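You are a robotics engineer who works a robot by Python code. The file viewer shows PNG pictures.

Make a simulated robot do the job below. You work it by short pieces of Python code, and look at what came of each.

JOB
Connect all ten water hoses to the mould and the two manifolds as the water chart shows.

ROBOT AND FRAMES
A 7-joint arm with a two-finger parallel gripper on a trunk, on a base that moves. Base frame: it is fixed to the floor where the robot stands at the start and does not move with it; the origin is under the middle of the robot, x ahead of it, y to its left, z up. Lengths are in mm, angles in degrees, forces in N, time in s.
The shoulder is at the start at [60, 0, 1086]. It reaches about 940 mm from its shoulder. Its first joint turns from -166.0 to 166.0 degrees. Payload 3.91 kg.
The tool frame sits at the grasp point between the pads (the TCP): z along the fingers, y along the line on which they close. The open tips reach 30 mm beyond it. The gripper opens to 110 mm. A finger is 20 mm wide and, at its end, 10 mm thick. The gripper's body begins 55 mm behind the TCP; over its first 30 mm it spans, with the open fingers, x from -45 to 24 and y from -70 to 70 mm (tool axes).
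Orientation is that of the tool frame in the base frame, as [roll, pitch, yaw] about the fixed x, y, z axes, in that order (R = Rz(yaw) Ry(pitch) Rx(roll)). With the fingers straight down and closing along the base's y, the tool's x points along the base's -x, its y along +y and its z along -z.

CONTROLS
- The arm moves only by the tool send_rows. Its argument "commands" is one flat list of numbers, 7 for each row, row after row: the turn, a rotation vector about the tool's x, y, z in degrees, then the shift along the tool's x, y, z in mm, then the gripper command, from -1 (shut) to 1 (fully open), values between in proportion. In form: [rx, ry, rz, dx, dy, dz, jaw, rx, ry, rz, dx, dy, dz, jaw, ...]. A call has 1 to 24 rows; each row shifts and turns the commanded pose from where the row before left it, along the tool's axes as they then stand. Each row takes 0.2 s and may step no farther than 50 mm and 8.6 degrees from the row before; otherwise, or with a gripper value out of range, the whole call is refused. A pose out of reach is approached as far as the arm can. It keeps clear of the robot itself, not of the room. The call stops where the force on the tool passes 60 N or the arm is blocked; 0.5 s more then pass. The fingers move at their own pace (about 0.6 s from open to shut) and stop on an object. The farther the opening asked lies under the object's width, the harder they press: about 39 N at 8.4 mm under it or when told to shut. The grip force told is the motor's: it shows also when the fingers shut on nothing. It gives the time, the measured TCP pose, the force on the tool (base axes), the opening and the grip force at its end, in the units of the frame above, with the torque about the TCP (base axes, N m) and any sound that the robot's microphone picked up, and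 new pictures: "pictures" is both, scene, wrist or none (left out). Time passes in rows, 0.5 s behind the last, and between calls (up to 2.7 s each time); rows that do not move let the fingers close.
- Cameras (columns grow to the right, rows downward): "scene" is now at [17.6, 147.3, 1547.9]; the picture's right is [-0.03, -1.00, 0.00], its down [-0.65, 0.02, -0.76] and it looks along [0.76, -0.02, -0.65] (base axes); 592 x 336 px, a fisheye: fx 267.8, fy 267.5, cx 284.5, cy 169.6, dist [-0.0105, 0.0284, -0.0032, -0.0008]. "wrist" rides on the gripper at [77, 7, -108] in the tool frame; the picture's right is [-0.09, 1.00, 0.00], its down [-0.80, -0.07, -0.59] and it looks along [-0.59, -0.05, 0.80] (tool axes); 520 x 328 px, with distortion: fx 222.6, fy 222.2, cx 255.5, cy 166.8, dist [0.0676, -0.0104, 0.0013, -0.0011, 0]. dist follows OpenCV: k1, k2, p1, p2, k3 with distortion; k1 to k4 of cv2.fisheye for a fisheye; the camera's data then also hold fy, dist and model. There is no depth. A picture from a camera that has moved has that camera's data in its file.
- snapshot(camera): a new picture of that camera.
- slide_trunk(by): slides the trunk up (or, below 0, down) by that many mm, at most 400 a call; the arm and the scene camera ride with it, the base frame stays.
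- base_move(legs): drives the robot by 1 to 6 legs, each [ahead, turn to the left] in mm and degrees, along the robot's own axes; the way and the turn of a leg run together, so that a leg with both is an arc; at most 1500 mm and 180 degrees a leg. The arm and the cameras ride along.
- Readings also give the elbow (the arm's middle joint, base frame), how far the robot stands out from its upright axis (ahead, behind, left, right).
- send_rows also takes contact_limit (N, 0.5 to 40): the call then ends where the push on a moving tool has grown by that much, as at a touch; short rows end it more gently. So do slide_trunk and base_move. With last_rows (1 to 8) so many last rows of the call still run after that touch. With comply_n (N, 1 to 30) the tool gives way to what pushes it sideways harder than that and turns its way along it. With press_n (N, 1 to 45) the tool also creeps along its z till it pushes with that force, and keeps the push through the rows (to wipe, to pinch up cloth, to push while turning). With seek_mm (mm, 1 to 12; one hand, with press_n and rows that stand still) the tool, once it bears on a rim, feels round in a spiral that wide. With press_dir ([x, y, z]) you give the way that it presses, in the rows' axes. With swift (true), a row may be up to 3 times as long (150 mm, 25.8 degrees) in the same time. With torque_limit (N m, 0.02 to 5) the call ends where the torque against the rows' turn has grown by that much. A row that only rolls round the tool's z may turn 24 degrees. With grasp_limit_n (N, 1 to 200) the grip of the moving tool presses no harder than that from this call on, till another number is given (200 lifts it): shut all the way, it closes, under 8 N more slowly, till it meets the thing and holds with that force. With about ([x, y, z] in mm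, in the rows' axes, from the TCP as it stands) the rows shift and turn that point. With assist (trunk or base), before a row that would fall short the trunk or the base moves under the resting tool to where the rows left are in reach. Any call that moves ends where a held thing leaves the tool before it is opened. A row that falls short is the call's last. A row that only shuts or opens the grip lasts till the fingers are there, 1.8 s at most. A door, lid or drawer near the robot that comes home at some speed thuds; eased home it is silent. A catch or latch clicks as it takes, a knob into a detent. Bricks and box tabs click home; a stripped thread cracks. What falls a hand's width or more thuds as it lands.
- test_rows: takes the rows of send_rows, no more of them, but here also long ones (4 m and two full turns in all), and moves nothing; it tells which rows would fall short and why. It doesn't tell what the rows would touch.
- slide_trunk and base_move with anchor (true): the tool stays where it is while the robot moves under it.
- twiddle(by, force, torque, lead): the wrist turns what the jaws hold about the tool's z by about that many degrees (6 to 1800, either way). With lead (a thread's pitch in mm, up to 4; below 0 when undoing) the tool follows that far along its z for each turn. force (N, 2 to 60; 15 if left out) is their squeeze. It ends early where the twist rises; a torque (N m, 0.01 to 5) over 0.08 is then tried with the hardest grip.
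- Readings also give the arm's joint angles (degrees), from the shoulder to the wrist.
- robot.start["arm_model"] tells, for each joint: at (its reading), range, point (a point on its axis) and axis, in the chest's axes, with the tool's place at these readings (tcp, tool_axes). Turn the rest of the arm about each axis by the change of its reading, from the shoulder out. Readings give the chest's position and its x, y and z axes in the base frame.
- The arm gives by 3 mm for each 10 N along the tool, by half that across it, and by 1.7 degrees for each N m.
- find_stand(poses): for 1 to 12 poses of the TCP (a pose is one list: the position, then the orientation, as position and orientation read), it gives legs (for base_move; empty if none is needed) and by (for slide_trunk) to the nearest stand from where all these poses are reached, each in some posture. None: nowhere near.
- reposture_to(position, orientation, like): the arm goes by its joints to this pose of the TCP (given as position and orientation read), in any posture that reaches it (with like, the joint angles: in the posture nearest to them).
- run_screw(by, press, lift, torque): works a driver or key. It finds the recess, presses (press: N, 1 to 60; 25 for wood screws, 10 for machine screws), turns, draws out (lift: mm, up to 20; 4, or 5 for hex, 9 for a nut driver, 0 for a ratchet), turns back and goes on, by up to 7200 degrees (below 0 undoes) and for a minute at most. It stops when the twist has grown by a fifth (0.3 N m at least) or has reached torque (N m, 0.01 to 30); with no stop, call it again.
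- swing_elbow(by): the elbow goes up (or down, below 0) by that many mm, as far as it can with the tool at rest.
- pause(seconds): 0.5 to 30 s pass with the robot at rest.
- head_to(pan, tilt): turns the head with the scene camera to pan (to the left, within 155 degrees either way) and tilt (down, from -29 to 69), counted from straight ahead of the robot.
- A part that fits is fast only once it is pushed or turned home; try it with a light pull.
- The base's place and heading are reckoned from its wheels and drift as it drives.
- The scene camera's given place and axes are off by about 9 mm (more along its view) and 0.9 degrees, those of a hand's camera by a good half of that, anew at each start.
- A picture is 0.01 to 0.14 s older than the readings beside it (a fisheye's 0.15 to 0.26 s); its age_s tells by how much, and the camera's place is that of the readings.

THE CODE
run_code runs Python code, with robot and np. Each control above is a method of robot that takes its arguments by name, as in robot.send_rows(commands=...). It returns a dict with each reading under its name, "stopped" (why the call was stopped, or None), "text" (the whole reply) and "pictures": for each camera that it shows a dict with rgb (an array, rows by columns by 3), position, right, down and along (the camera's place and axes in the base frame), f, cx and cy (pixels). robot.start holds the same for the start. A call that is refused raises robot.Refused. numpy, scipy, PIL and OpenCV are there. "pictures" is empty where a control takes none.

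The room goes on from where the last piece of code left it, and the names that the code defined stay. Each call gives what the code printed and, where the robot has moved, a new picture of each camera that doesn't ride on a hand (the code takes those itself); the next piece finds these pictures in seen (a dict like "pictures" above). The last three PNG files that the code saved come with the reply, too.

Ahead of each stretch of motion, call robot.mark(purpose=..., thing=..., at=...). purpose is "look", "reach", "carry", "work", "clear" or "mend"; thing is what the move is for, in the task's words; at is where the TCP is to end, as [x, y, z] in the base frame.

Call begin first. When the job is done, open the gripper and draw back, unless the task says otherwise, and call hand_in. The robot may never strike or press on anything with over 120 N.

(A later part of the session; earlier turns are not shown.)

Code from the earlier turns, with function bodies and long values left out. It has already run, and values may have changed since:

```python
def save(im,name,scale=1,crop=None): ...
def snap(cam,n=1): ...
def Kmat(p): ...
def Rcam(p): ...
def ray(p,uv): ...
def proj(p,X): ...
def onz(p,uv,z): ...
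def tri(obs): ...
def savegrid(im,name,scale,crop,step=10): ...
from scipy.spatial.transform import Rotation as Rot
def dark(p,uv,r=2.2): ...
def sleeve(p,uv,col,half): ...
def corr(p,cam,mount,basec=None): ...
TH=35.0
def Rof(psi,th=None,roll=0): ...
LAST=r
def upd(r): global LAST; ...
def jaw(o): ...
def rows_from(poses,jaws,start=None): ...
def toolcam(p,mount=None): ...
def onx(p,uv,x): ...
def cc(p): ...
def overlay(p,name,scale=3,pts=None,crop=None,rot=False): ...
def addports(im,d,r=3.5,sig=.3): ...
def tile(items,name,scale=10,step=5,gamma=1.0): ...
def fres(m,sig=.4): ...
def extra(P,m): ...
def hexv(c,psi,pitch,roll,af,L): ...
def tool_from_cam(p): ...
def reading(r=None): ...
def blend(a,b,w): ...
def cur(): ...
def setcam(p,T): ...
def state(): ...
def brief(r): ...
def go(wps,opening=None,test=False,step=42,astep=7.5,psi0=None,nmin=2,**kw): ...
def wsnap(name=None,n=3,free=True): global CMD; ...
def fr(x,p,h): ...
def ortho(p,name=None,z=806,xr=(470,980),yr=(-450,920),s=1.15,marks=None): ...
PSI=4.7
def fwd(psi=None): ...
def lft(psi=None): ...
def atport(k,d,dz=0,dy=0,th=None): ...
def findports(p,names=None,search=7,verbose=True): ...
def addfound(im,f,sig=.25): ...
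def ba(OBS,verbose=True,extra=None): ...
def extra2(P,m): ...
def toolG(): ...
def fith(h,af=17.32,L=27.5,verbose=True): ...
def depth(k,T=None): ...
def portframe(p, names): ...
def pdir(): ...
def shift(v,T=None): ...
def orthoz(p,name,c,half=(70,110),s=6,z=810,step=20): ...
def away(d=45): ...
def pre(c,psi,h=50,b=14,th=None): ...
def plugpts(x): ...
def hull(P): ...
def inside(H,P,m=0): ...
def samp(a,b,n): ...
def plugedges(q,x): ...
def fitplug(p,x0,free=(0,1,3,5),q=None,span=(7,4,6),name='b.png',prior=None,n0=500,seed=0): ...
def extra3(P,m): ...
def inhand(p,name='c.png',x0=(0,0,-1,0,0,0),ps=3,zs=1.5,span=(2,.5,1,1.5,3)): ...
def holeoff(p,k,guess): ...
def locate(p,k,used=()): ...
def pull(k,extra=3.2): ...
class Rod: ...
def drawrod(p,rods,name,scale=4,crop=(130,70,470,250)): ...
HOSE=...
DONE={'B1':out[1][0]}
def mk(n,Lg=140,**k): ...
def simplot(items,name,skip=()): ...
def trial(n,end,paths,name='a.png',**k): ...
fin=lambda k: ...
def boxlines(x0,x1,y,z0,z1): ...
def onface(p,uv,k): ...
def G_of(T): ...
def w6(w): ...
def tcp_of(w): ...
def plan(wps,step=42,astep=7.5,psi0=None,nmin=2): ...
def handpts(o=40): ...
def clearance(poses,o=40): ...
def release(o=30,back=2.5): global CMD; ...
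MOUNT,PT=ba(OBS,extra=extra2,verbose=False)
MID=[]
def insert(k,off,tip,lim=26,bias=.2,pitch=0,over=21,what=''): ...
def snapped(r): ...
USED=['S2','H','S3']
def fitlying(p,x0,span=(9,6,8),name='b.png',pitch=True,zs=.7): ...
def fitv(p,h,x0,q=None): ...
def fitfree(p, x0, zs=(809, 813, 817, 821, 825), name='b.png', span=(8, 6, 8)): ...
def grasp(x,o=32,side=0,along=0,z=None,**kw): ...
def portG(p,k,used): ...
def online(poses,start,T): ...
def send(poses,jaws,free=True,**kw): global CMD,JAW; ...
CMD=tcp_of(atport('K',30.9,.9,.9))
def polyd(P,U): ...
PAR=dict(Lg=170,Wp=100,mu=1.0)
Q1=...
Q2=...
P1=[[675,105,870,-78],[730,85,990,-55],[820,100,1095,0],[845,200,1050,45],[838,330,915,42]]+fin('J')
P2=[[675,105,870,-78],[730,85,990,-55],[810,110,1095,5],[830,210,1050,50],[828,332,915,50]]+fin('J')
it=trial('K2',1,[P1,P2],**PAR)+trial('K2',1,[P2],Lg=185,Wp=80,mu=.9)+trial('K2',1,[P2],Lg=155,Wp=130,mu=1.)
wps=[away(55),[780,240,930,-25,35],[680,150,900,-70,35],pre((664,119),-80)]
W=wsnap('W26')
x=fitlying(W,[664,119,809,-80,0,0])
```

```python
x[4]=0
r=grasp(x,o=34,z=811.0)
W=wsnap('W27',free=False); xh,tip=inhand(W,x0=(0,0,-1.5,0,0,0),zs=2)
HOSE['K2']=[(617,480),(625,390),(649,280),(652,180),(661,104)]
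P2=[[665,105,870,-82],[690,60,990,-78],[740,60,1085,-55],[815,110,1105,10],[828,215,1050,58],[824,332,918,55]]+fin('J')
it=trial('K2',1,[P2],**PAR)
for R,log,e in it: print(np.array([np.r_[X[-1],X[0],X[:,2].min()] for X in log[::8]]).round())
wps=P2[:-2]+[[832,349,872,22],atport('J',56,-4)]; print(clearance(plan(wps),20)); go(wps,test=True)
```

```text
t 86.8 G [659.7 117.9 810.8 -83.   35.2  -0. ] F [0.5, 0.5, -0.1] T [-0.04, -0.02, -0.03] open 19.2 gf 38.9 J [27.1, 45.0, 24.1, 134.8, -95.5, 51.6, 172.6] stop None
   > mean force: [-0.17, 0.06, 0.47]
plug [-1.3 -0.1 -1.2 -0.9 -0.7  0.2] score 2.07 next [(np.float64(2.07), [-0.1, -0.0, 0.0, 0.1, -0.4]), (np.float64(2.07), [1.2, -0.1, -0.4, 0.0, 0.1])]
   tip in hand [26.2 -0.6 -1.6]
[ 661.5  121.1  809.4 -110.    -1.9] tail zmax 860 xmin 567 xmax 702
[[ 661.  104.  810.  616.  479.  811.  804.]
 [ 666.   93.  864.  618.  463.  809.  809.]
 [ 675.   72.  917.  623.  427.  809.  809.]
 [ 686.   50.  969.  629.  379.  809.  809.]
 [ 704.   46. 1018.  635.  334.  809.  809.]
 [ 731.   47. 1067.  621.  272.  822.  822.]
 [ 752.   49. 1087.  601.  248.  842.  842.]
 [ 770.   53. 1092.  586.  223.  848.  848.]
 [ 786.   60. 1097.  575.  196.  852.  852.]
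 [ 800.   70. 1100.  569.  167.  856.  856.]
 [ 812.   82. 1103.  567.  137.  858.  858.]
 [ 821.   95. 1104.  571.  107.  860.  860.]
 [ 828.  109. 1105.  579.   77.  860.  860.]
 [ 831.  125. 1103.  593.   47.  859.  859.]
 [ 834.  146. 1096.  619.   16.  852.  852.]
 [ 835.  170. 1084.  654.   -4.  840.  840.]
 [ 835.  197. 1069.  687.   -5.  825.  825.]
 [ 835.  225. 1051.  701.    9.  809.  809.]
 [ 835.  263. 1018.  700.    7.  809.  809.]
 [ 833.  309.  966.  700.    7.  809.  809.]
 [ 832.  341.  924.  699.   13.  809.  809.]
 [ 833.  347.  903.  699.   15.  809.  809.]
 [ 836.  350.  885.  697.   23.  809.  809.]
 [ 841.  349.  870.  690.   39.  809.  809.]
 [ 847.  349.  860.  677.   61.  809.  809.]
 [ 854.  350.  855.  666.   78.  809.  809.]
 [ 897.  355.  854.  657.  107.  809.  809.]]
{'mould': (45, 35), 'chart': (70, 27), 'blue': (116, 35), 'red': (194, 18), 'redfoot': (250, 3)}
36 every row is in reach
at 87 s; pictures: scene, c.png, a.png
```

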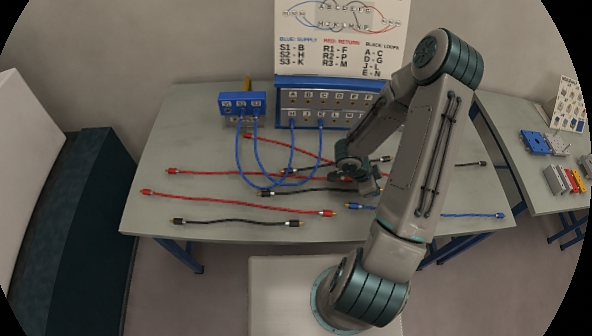

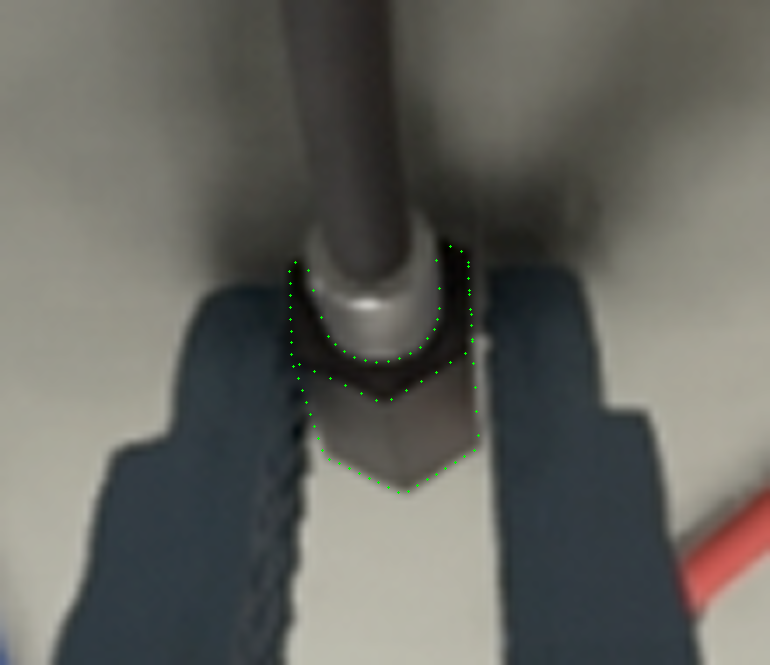

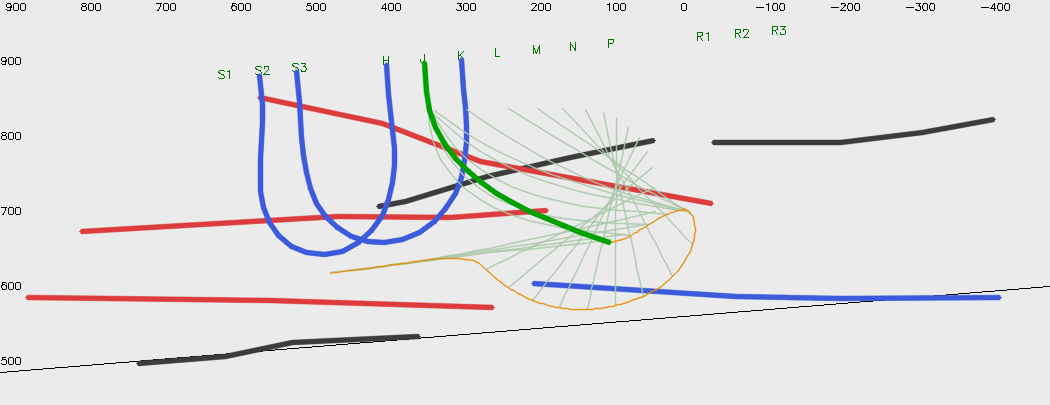

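```python
wps=[[665,105,870,-82],[690,60,990,-78],[740,60,1085,-55],[815,110,1105,10],[828,215,1050,53],[826,332,918,51],[833,349,874,22],atport('J',56,-4)]
robot.mark(purpose='carry',thing='black hose to J',at=list(tcp_of(atport('J',14))[0]))
r=go(wps,astep=8.2,step=45)
W=wsnap('W28'); xh,tip=inhand(W,x0=xh); off=locate(W,'J',USED)
S=snap('scene',4); ortho(S,'a.png')
SM2=MID[0]['pictures']['scene']; GM2=G_of(reading(MID[0])); print(GM2); save(SM2['rgb'],'b.png',3,(150,0,520,250))
```

```text
t 94.6 G [842.8 349.6 849.7   4.8  35.2  -0.2] F [-0.4, 0.2, -0.9] T [0.01, -0.06, 0.01] open 19.0 gf 39.6 J [-7.9, 39.3, -1.1, 121.9, 15.2, -16.5, -7.4] stop None
plug [-2.5 -0.  -1.3 -0.9 -1.4  0.2] score 1.66 next [(np.float64(1.66), [-0.5, -0.1, 0.1, -0.3, -0.5]), (np.float64(1.66), [-0.4, -0.1, 0.0, -0.3, -0.5])]
   tip in hand [25.  -0.4 -2. ]
others ['F', 'N'] shift f,l,u [ 0.5  0.6 -0.8] pred [ 0.7 -0.7] direct [ 1.1 -0.7] contrast 30
   port offset f,l,u [ 0.2  1.1 -0.8]
[ 816.3  111.3 1105.4   11.2   35.3   -0.3]
at 95 s; pictures: scene, c.png, a.png, b.png
```

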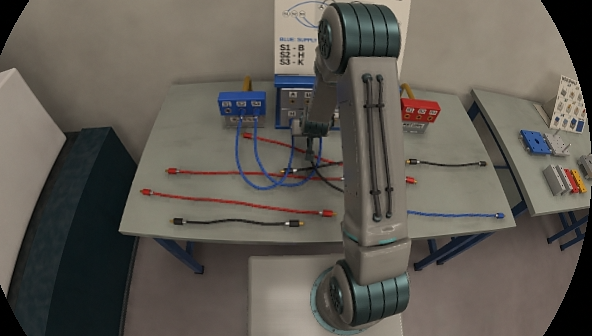

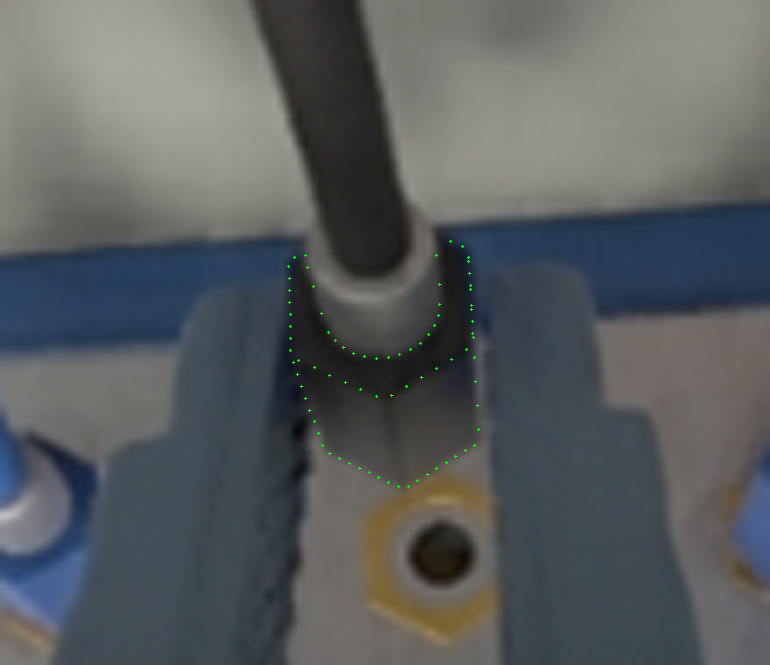

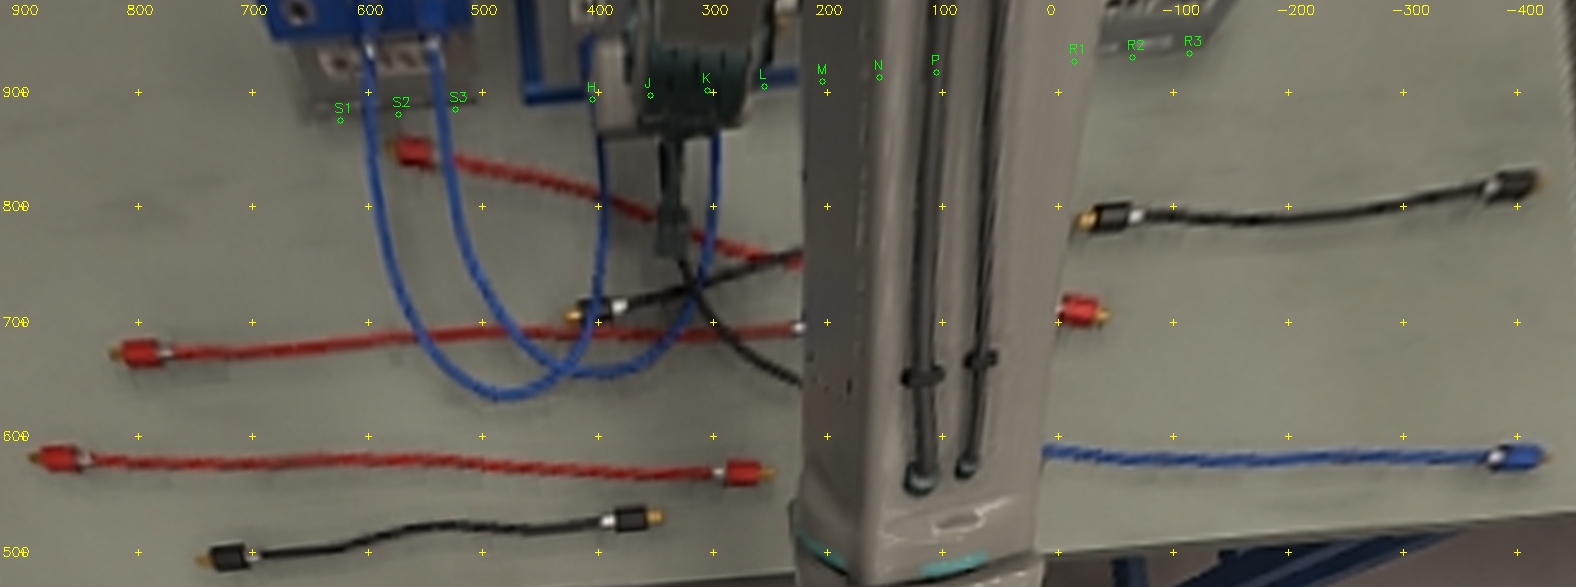

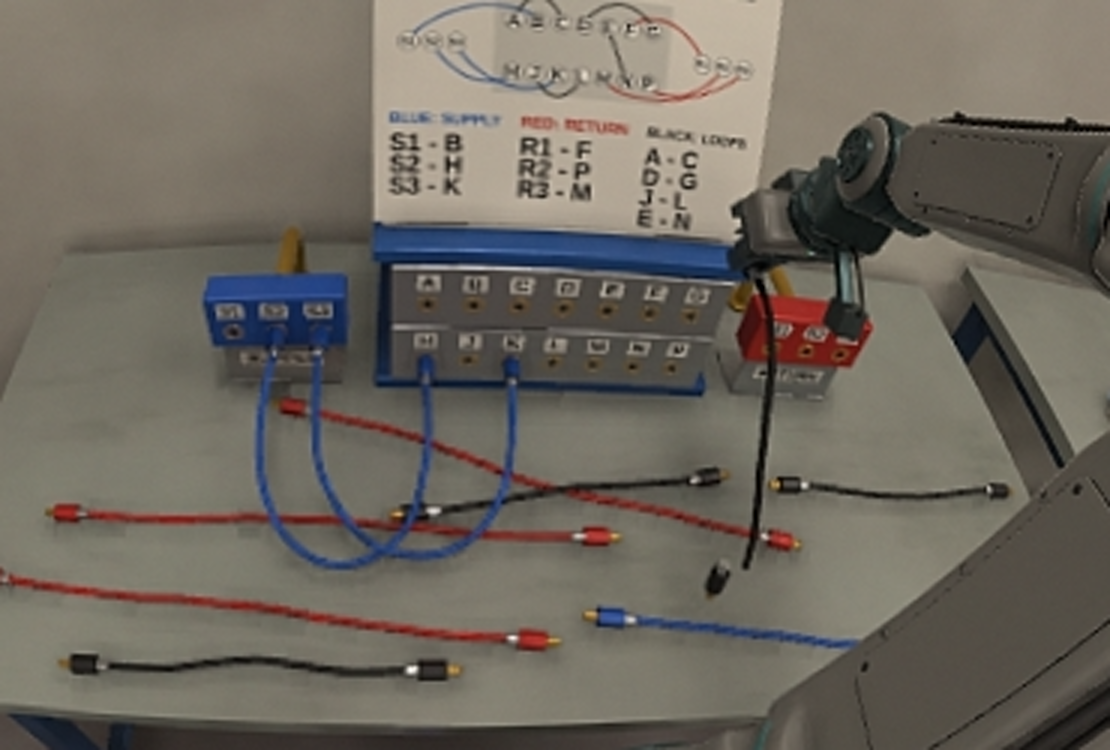

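```python
def insert(k,off,tip,lim=26,bias=1.1,pitch=0,over=21):
    dy,dz=off[1]-.2,off[2]-tip[2]+bias; d0=tip[0]-off[0]
    dn=depth(k,CMD)
    robot.mark(purpose='work',thing='push the plug into '+k,at=list(tcp_of(atport(k,d0-11.5,dz,dy))[0]))
    ds=[d0+x for x in (19,13,8,4.5,1.5,-1.5,-5,-9,-13,-17,-over)]; ds=[d for d in ds if d<dn[0]-3]
    wps=[atport(k,d,dz,dy,TH-pitch) for d in ds]
    r=send([tcp_of(w) for w in wps],[-1]*len(wps),free=False,contact_limit=lim)
    d=depth(k); print('aim dy,dz',round(dy,1),round(dz,1),'now',d,'in by',round(d0-d[0],1),'(home is about 11.5)'); return r
def pull(k):
    extra=5.8 if LAST['stopped'] else 4.3
    d_real=depth(k)[0]; b=d_real-depth(k,CMD)[0]
    robot.mark(purpose='work',thing='light pull on the plug in '+k,at=list(reading()[0]))
    r=send([shift(-fwd()*d) for d in (max(b,2)*.9,b+extra,b+extra,b+extra)],[-1]*4,free=False)
    print('pull: depth',round(d_real,1),'->',depth(k)); return r
def plug_in(k,off,tip,**kw):
    r=insert(k,off,tip,**kw)
    if snapped(r): pull(k); USED.append(k)
    W=wsnap('in'+k,free=False); tile([(W['rgb'],(170,105,350,200))],'b.png',5,5,.7); return W
W=plug_in('J',off,np.array([25.6,0,-1.8]))
S=snap('scene',4); ortho(S,'a.png');
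```

```text
t 97.7 G [884.5 354.2 857.4   4.5  34.2   0. ] F [-18.3, -2.3, 2.6] T [-0.07, 0.17, -0.02] open 19.0 gf 38.8 J [-9.6, 41.8, -3.8, 113.0, 16.6, -8.7, -8.1] stop None
   > heard: snap
   off by [-8.  -0.9  1.1]
aim dy,dz 0.9 2.1 now [12.8  0.6  3. ] in by 12.7 (home is about 11.5)
t 98.5 G [884.3 354.6 855.5   4.6  35.5  -0. ] F [7.1, 0.8, 1.6] T [0.02, -0.16, 0.06] open 19.0 gf 39.2 J [-8.9, 41.5, -2.9, 114.5, 16.0, -11.6, -7.9] stop None
   > mean force: [6.41, 0.82, 1.3]
   off by [ 3.9  0.4 -1.1]
pull: depth 12.8 -> [13.   1.   1.1]
at 99 s; pictures: scene, b.png, a.png
```

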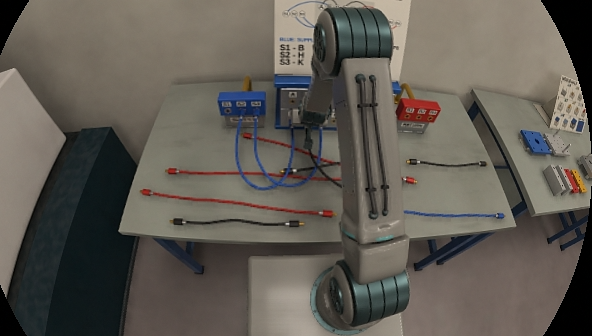

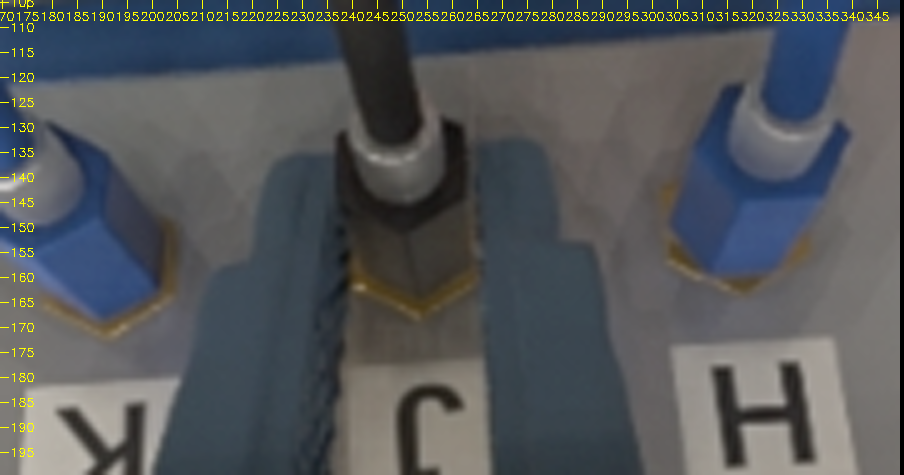

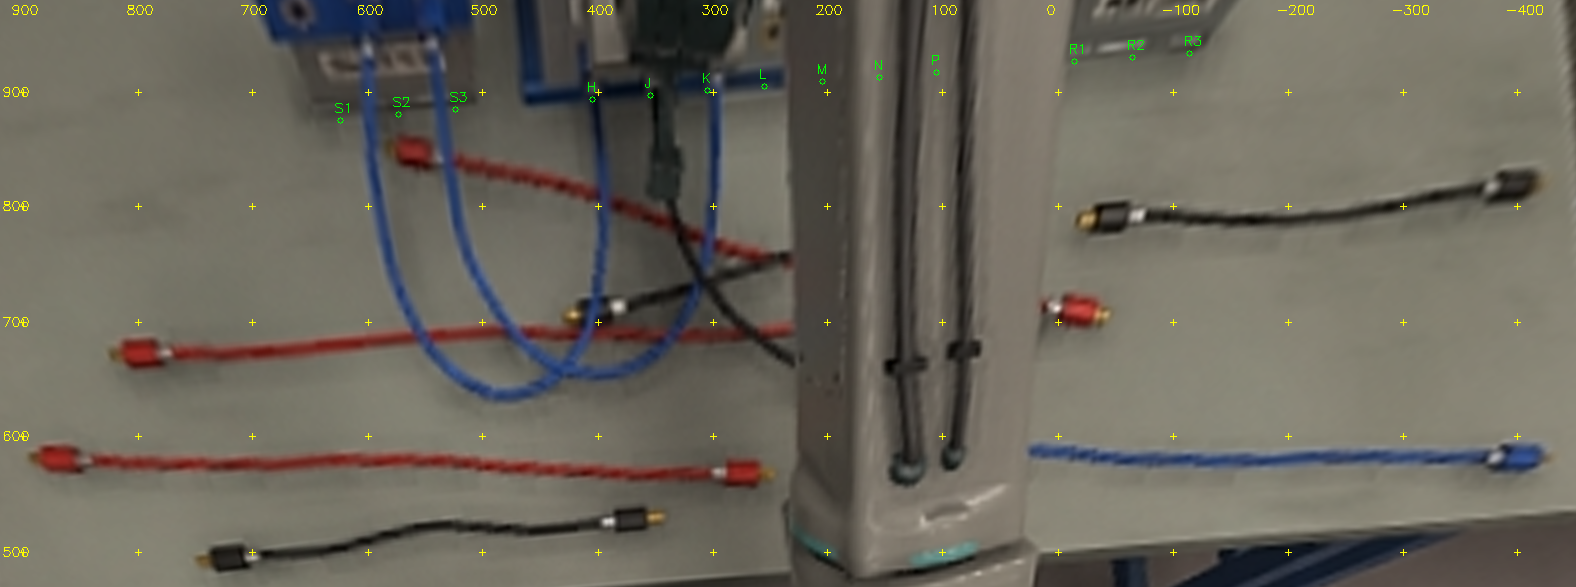

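```python
release(back=3.5)
robot.mark(purpose='reach',thing='black hose J-L, second plug',at=list(tcp_of([622,152,811,-118,35])[0]))
wps=[away(55),[770,290,935,-35,35],[660,195,905,-100,35],pre((622,152),-118,h=60)]
print(clearance(plan(wps))); go(wps,test=True)
r=go(wps,opening=34,astep=8.2)
W=wsnap('W29'); overlay(W,'a.png',3,pts={}); orthoz(W,'b.png',(625,150),half=(70,90),s=4,z=810);
```

```text
t 99.4 G [884.2 354.9 855.4   4.6  35.   -0. ] F [-0.3, 0.0, 0.8] T [-0.01, 0.04, -0.02] open 30.3 gf 0.1 J [-9.1, 41.6, -3.2, 114.0, 16.2, -10.7, -8.0] stop None
{'mould': (13, 0), 'chart': (83, 0), 'blue': (100, 0), 'red': (277, 18), 'redfoot': (300, 19)}
20 every row is in reach
t 103.4 G [ 628.5  162.3  870.7 -118.    35.    -0.1] F [0.3, 0.0, -0.3] T [0.0, -0.01, 0.01] open 34.3 gf 0.0 J [-57.3, 77.4, -77.4, 127.8, 52.7, 56.1, 70.9] stop None
at 103 s; pictures: scene, a.png, b.png
```

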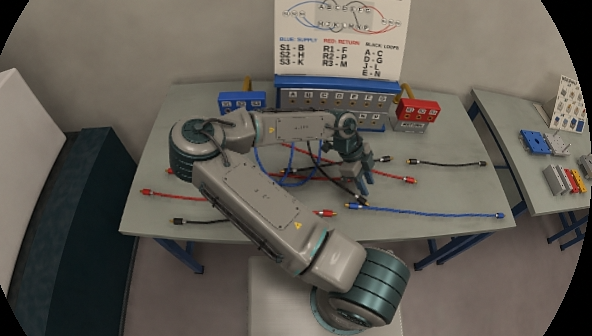

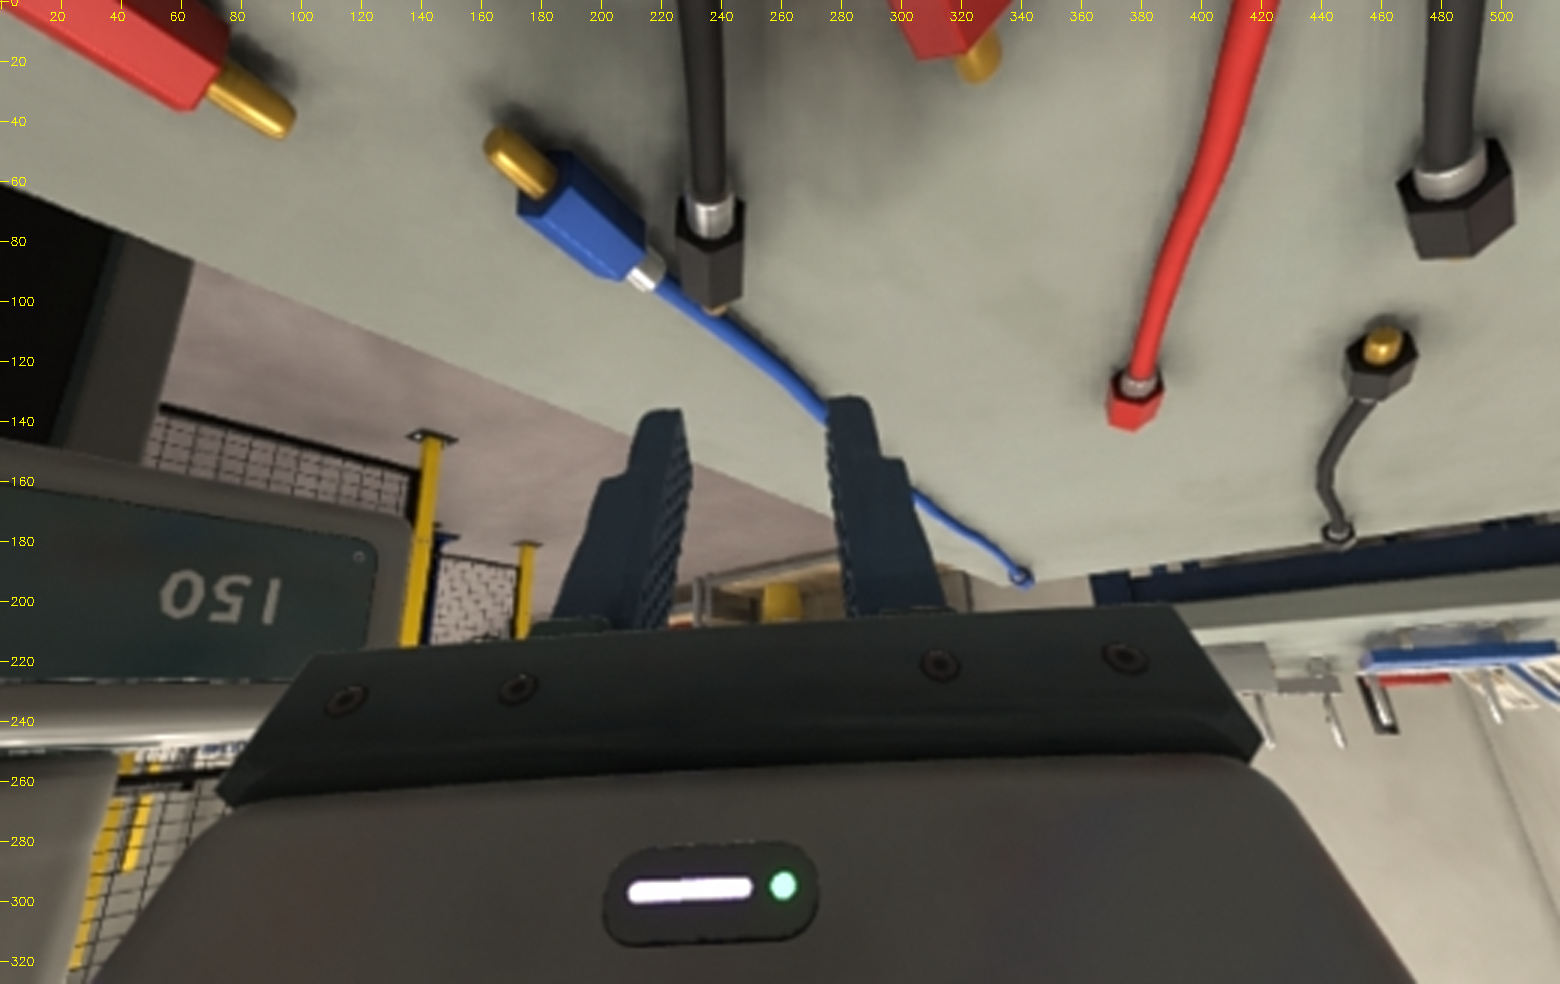

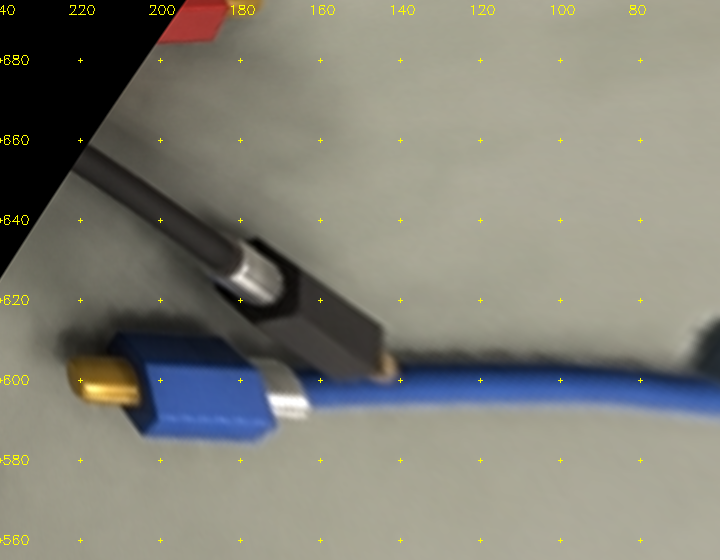

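```python
x=fitlying(W,[617,164,810,-123,0,0],span=(6,5,6))
xb=fitplug(W,[600,193,809,90,0,0],span=(6,5,6),name='c.png')
q=cc(W)
for z in (811,815): print(z,onz(q,[(236,55),(235.5,40),(234,10)],z))
```

```text
plug [ 618.   165.9  809.9 -125.2   -4.7    3.7] score 2.33 next [(np.float64(2.25), [-0.7, -0.1, -0.3, -2.1, 0.7]), (np.float64(2.24), [-1.5, -2.0, -0.3, -0.3, 5.5])]
plug [598.1 193.4 809.   86.4   0.    0.5] score 1.47 next [(np.float64(1.47), [0.0, 0.0, 0.0, -0.0, 0.0]), (np.float64(1.47), [0.0, 0.0, 0.0, -0.0, 0.0])]
811 [[635.8 190.7 811. ]
 [642.7 200.4 811. ]
 [653.6 216.1 811. ]]
815 [[638.1 193.9 815. ]
 [644.9 203.3 815. ]
 [655.4 218.5 815. ]]
at 103 s; pictures: b.png, c.png
```

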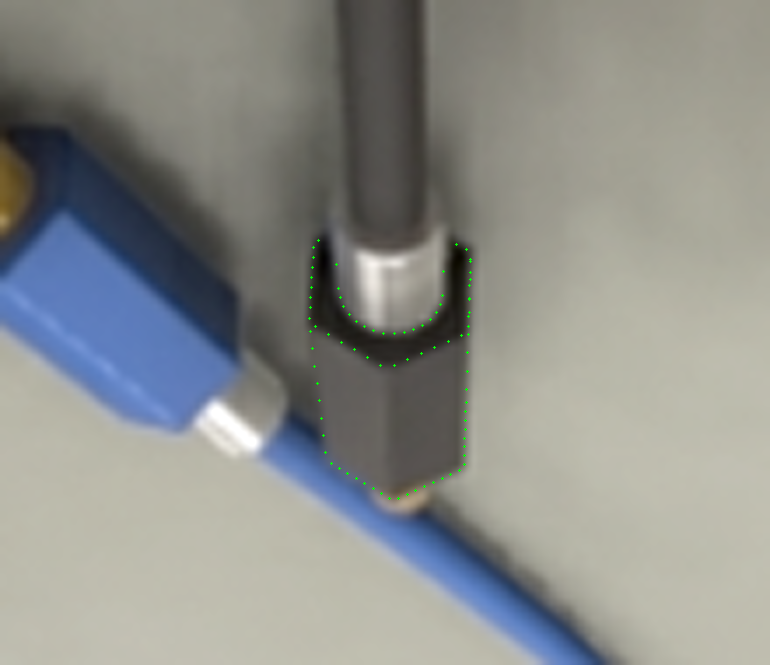

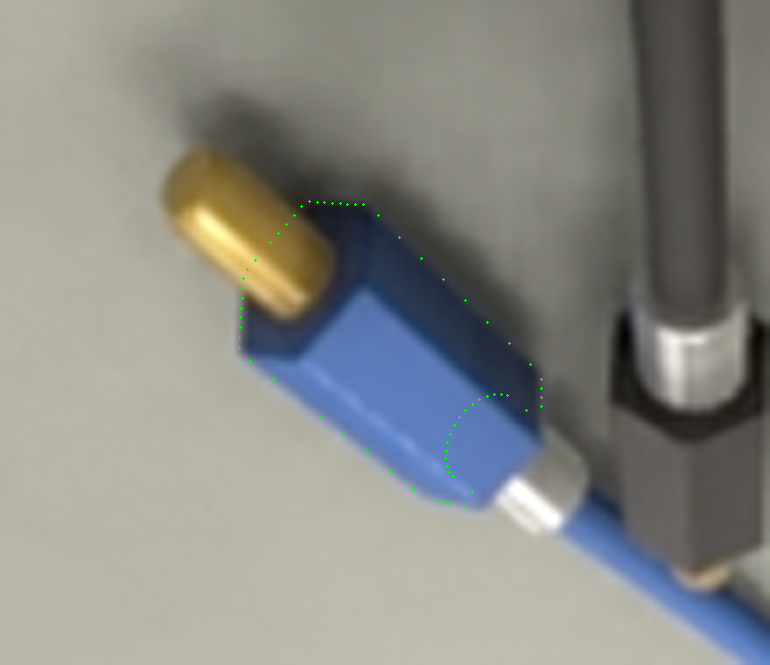

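```python
psi=-125; c=np.array([640.3,197.3,812.6]); L_=lft(psi)
robot.mark(purpose='work',thing='slide the black plug clear of the blue hose',at=list(tcp_of(list(c+20*L_)+[psi])[0]))
p1=plan([list(c+[0,0,20])+[psi],list(c)+[psi]],step=22)
p2=[tcp_of(list(c+d*L_)+[psi]) for d in (2,9,17,23,25,21)]
r=send(p1+p2+[tcp_of(list(c+20*L_)+[psi])],[jaw(18)]*(len(p1)+len(p2))+[jaw(33)])
W=wsnap('W30'); overlay(W,'a.png',3,pts={},crop=(120,60,400,230))
```

```text
t 106.2 G [ 657.5  185.8  812.8 -124.8   35.1   -0.2] F [0.1, -0.1, -0.1] T [-0.03, 0.01, -0.02] open 33.4 gf 0.1 J [-53.7, 84.0, -71.3, 118.1, 56.2, 61.2, 82.6] stop None
at 106 s; pictures: scene, a.png
```

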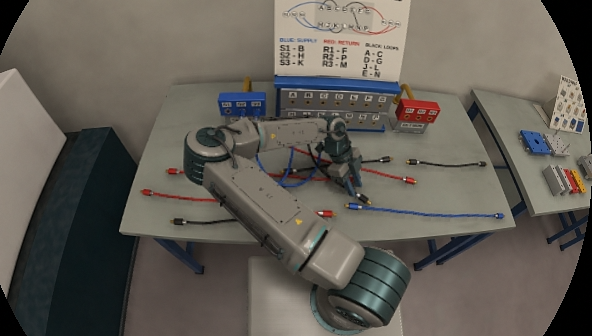

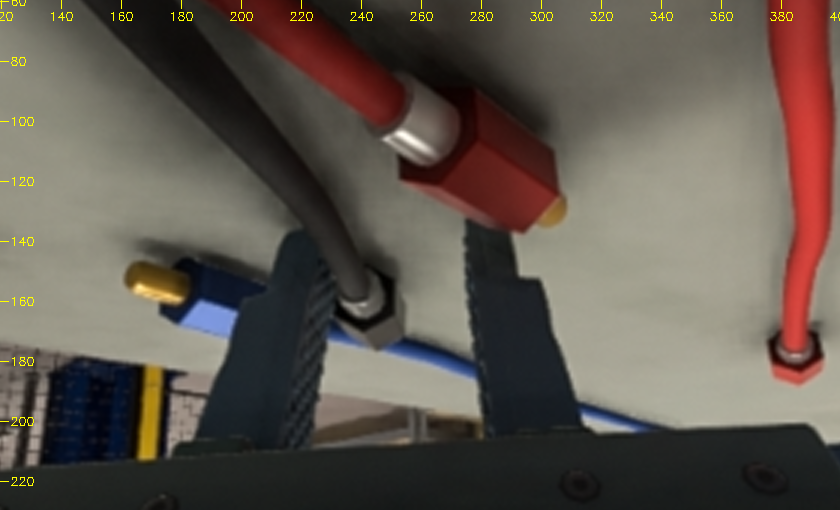

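```python
c0=state()[:3]+38*fwd(-125)-9*lft(-125); c0[2]=810
x=fitlying(W,[c0[0],c0[1],810,-120,-4,0],span=(5,5,8))
xb=fitplug(W,[598,193,809,86,0,0],span=(3,3,4),name=None)
def rel(P,x): d=np.array(P)[:2]-x[:2]; return np.array([d@fwd(x[3])[:2],-d@lft(x[3])[:2]])
print('blue edge (along,right):',[rel(P,x) for P in [(609,207),(607.2,179),(603,178),(602.5,166),(601,150)]],'hand',rel(state(),x))
S=snap('scene',5); orthoz(S,'a.png',(640,180),half=(70,100),s=4);
```

```text
plug [ 624.1  158.1  809.8 -122.3   -3.3    1.4] score 2.24 next [(np.float64(2.23), [0.8, 1.0, 0.3, -0.0, -0.3]), (np.float64(2.23), [0.6, 0.6, 0.2, 0.2, -0.3])]
plug [597.3 194.4 809.   77.4   0.   17.3] score 1.35 next [(np.float64(1.35), [-0.1, -0.0, 0.0, -1.8, 0.0]), (np.float64(1.29), [2.0, 1.6, 0.0, -0.3, 0.0])]
blue edge (along,right): [array([-33.2,  39. ]), array([-8.6, 25.5]), array([-5.5, 28.5]), array([ 4.9, 22.5]), array([19.2, 15.2])] hand [-40.2 -12.7]
at 106 s; pictures: b.png, a.png
```

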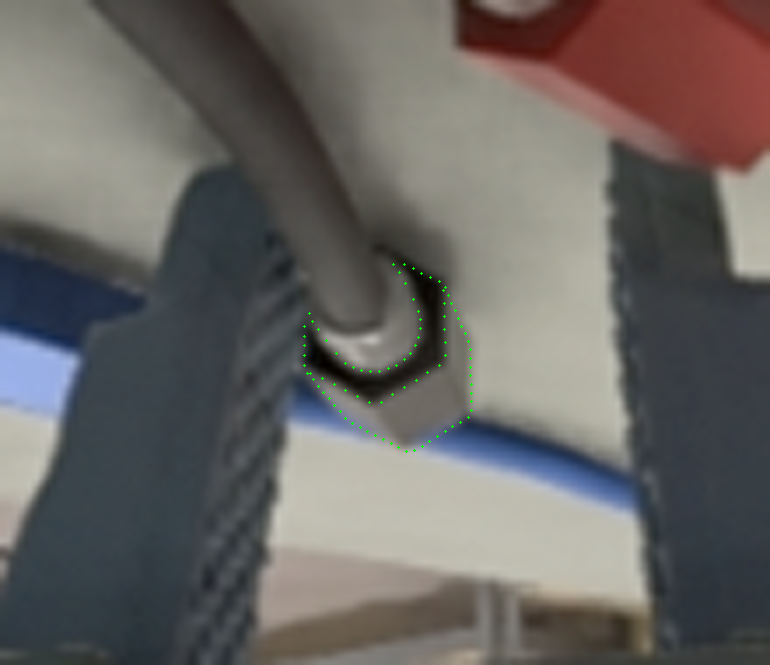

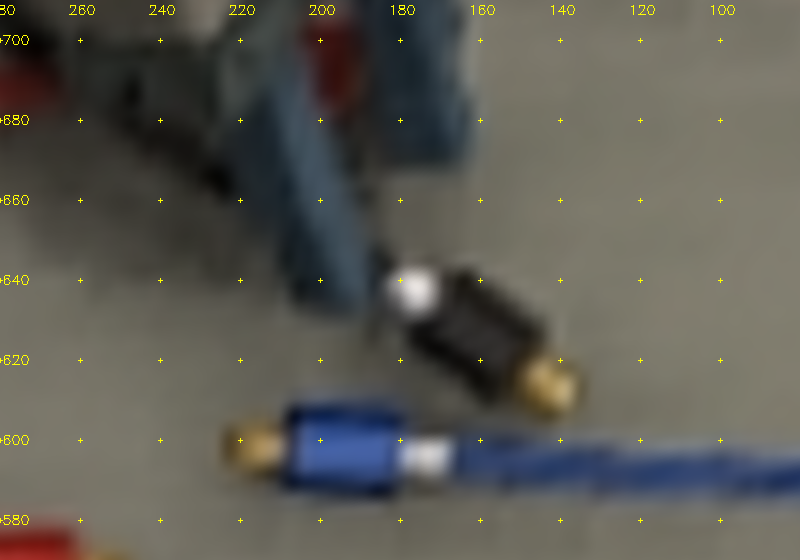

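```python
robot.mark(purpose='reach',thing='black hose J-L, second plug',at=list(tcp_of(list(x[:3])+[x[3]])[0]))
def at(x,al,ri,z=811.6,th=35): return list(np.r_[x[:2],z]+al*fwd(x[3])-ri*lft(x[3]))+[x[3],th]
r=send([tcp_of(at(x,a,b,812)) for a,b in ((-38,-8),(-34,-3),(-30,0))],[jaw(30)]*3)
W=wsnap('W31'); x2=fitlying(W,x,span=(3,9,5)); print(rel(x2,x))
```

```text
t 107.1 G [ 640.8  184.5  813.3 -122.9   34.9    0.2] F [-0.6, 1.2, -0.1] T [0.0, 0.0, 0.0] open 30.4 gf 0.1 J [-55.8, 83.3, -71.2, 122.3, 58.0, 58.5, 79.1] stop None
plug [ 619.1  161.6  810.3 -125.6   -4.3    3.2] score 2.57 next [(np.float64(2.57), [0.1, 0.1, 0.0, -0.0, -0.1]), (np.float64(2.56), [0.2, 0.3, 0.1, -0.0, -0.1])]
[-0.3  6.2]
at 107 s; pictures: scene, b.png
```

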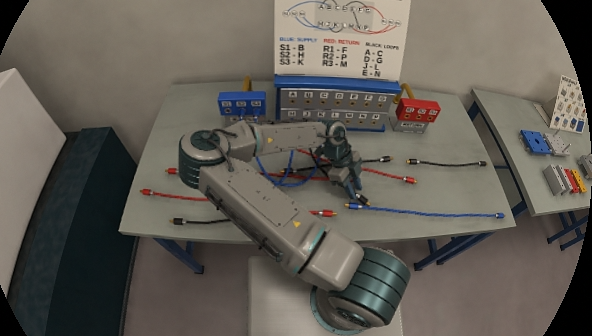

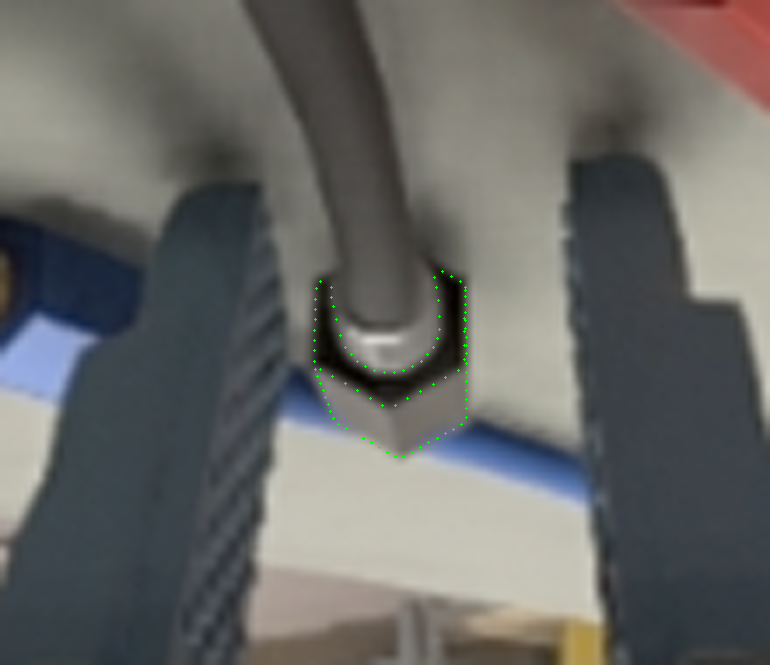

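```python
x=x2
P=[tcp_of(at(x,a,b,811.6,33)) for a,b in ((-25,-1.5),(-18,-1.5),(-11,-1.5),(-5,-1.5),(-2,-1.5),(-2,-1.5))]
r=send(P,[jaw(29)]*len(P),contact_limit=8)
if not r['stopped']: r=send([tcp_of(at(x,-2,-1,811.6,33))],[-1])
W=wsnap('W32',free=False); xh,tip=inhand(W,x0=(1,0,-1.5,0,-2,0),zs=2,span=(3,.5,1.5,1.5,4))
```

```text
t 108.7 G [ 621.5  162.5  812.2 -125.3   32.7    0.1] F [0.3, 0.0, -0.1] T [0.01, 0.02, -0.01] open 29.3 gf 0.1 J [-52.7, 81.4, -70.4, 126.0, 60.7, 55.7, 74.8] stop None
t 109.5 G [ 622.7  162.1  810.7 -125.6   32.8   -0.1] F [-0.1, -0.2, -1.1] T [0.0, -0.04, 0.02] open 19.2 gf 39.3 J [-52.7, 81.5, -70.4, 125.8, 60.4, 56.1, 75.3] stop None
plug [0.  0.4 0.5 0.8 2.6 0.8] score 2.08 next [(np.float64(2.08), [-0.2, 0.0, -0.0, 0.1, -0.5]), (np.float64(2.08), [-0.1, 0.0, -0.2, 0.0, -0.8])]
   tip in hand [27.5  0.8  1.8]
at 110 s; pictures: scene, c.png
```

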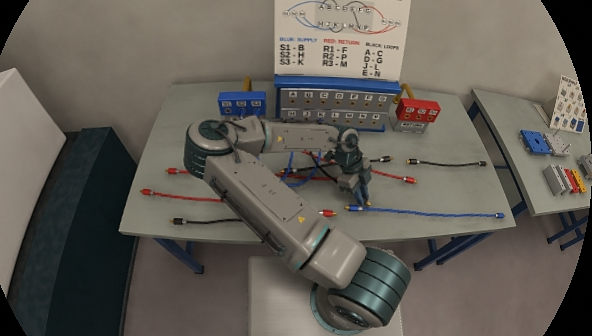

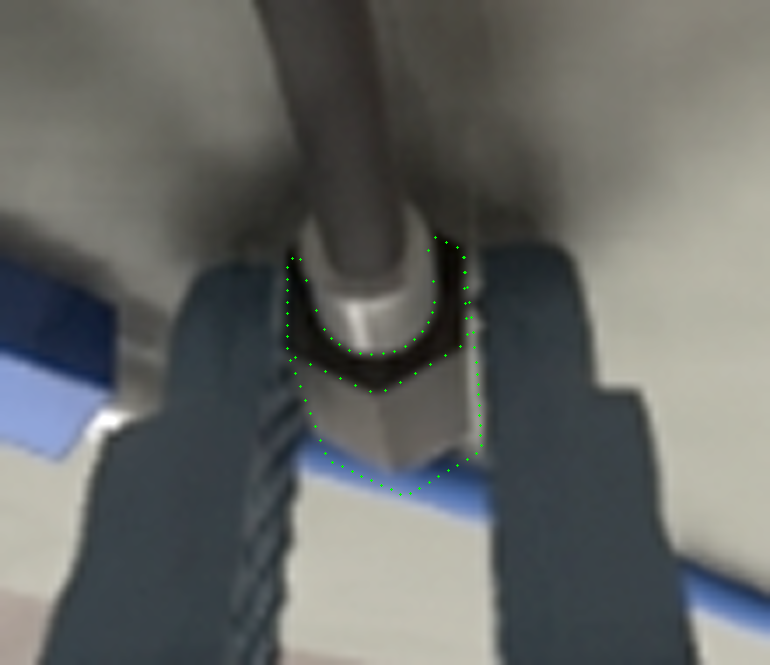

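```python
wps=[[630,155,845,-120,33],[690,135,885,-80,35],[780,185,890,-28,35],[832,238,866,0,35],atport('L',56,-4)]
R=Rod([list(PT['J']),[800,340,845],[730,300,830],[665,230,818],[611,150,809]],378,**PAR); R.clamp(0,PT['J']-14*fwd(),PSI); R.step(); log=[]; R.run(1,wps+[atport('L',14)],log=log)
print(max(np.abs(np.linalg.norm(np.diff(X,axis=0),axis=1)-R.l).max() for X in log), R.x.round()[::2]); DONE['K2']=R.x.copy(); HOSE.pop('K2')
go(wps,test=True)
robot.mark(purpose='carry',thing='black hose to L',at=list(tcp_of(atport('L',14))[0]))
r=go(wps,astep=8.2)
W=wsnap('W33'); xh,tip=inhand(W,x0=(0,0,-1,0,-3,0),span=(3,.5,1.5,1.5,4)); off=locate(W,'L',USED)
```

```text
1.0208888995267458 [[897. 355. 854.]
 [833. 351. 854.]
 [784. 345. 850.]
 [746. 315. 846.]
 [750. 270. 846.]
 [791. 247. 850.]
 [841. 248. 854.]
 [905. 255. 854.]]
19 every row is in reach
t 113.6 G [849.4 250.1 850.6   4.9  35.   -0.2] F [0.2, 0.1, -0.6] T [-0.01, -0.02, -0.01] open 19.2 gf 39.4 J [11.7, 39.2, 6.1, 122.6, 0.3, -16.4, -7.4] stop None
plug [-1.  -0.1 -1.  -1.2 -3.2  1.1] score 1.68 next [(np.float64(1.67), [-0.1, 0.0, 0.0, -0.0, -0.1]), (np.float64(1.67), [0.5, -0.0, -0.2, -0.1, 0.1])]
   tip in hand [26.4 -0.7 -2.6]
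others ['A', 'P'] shift f,l,u [ 0.5 -0.4  0.1] pred [-0.4  0.2] direct [-0.4  0.2] contrast 30
   port offset f,l,u [ 0.5 -0.4  0. ]
at 114 s; pictures: scene, c.png
```

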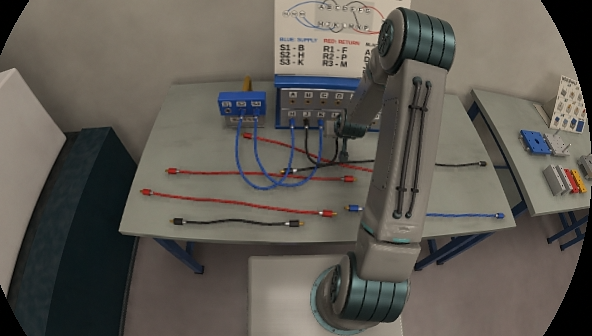

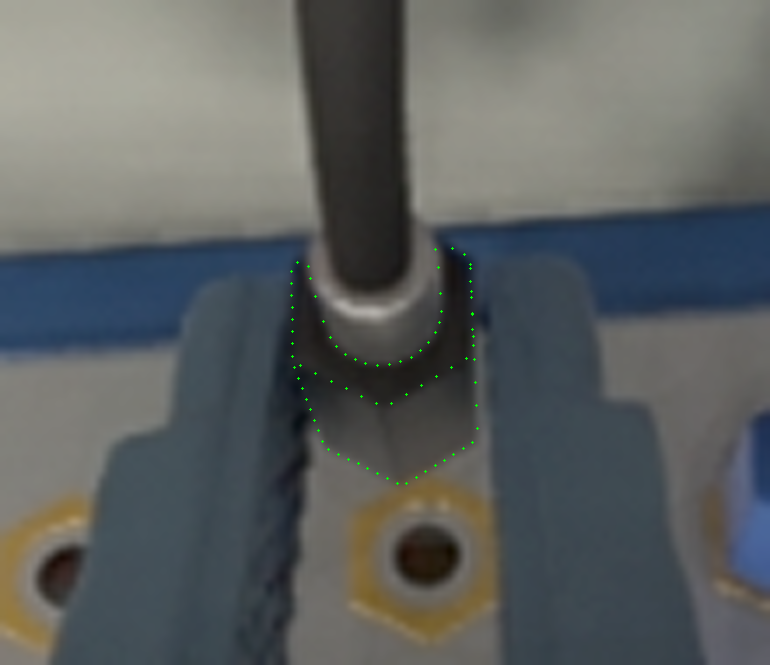

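```python
def level(tip,pitch):
    return Rot.from_euler('y',pitch,degrees=True).apply(tip)
t=level(tip,-2.7); print(t)
W=plug_in('L',off,t,pitch=-2.7)
S=snap('scene',4); ortho(S,'a.png');
```

```text
[26.5 -0.7 -1.3]
t 116.4 G [891.  253.5 855.5   4.9  36.7   0.4] F [-16.7, -1.1, 0.5] T [-0.03, 0.26, 0.04] open 19.2 gf 39.1 J [11.8, 41.9, 6.8, 115.3, -0.1, -13.3, -6.9] stop None
   > heard: snap
   off by [-8.7 -0.5 -1.2]
aim dy,dz -0.6 2.5 now [14.1 -0.2  1. ] in by 11.9 (home is about 11.5)
t 117.2 G [890.7 255.2 854.7   4.8  38.    0.2] F [8.4, 0.7, -0.2] T [0.0, -0.11, -0.04] open 19.2 gf 38.9 J [11.9, 41.7, 6.8, 116.7, -0.1, -15.9, -6.9] stop None
   > mean force: [7.58, 0.34, -0.45]
   off by [ 3.9  2.3 -2.3]
pull: depth 14.1 -> [14.2  1.4  0.3]
at 117 s; pictures: scene, b.png, a.png
```

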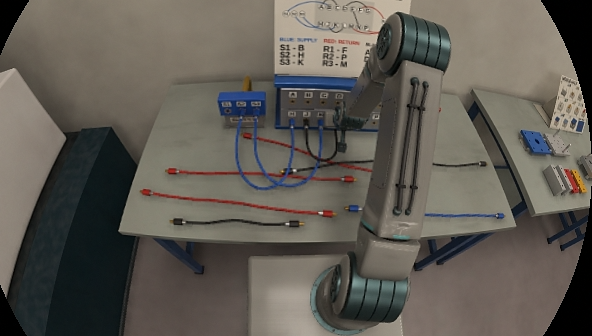

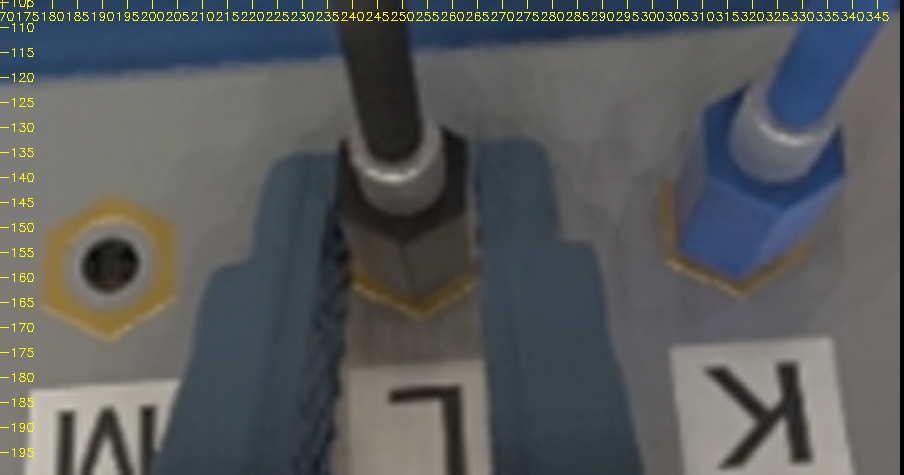

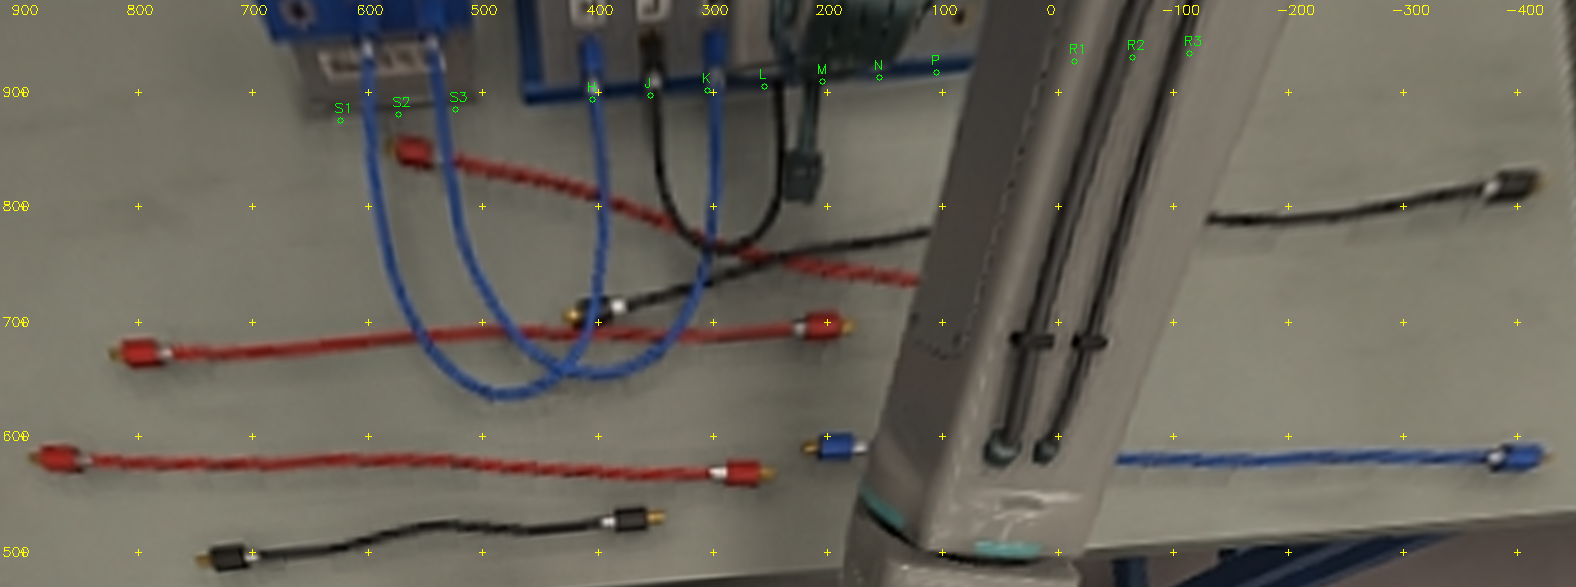

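```python
HOSE['B3']=[(591,207),(586,0),(582,-200),(584,-412)]
P1=[[600,215,870,88],[680,400,980,80],[780,590,950,50]]+fin('S1')
P2=[[600,215,870,88],[720,380,1020,80],[810,590,960,60]]+fin('S1')
P3=[[600,215,870,88],[760,330,1080,80],[820,580,980,60]]+fin('S1')
P4=[[600,215,870,88],[740,330,1060,60],[810,570,970,30]]+fin('S1')
it=trial('B3',0,[P1,P2,P3,P4],**PAR)
```

```text
[628.5 149.  810.1 -96.4   3. ] tail zmax 811 xmin 582 xmax 632
[658.3 141.3 810.1 -92.1   2.9] tail zmax 811 xmin 581 xmax 662
[675.3 137.8 810.1 -89.6   2.9] tail zmax 811 xmin 581 xmax 681
[629.1 148.8 810.1 -96.4   3. ] tail zmax 811 xmin 581 xmax 631
at 117 s; pictures: none, as the robot has not moved
```

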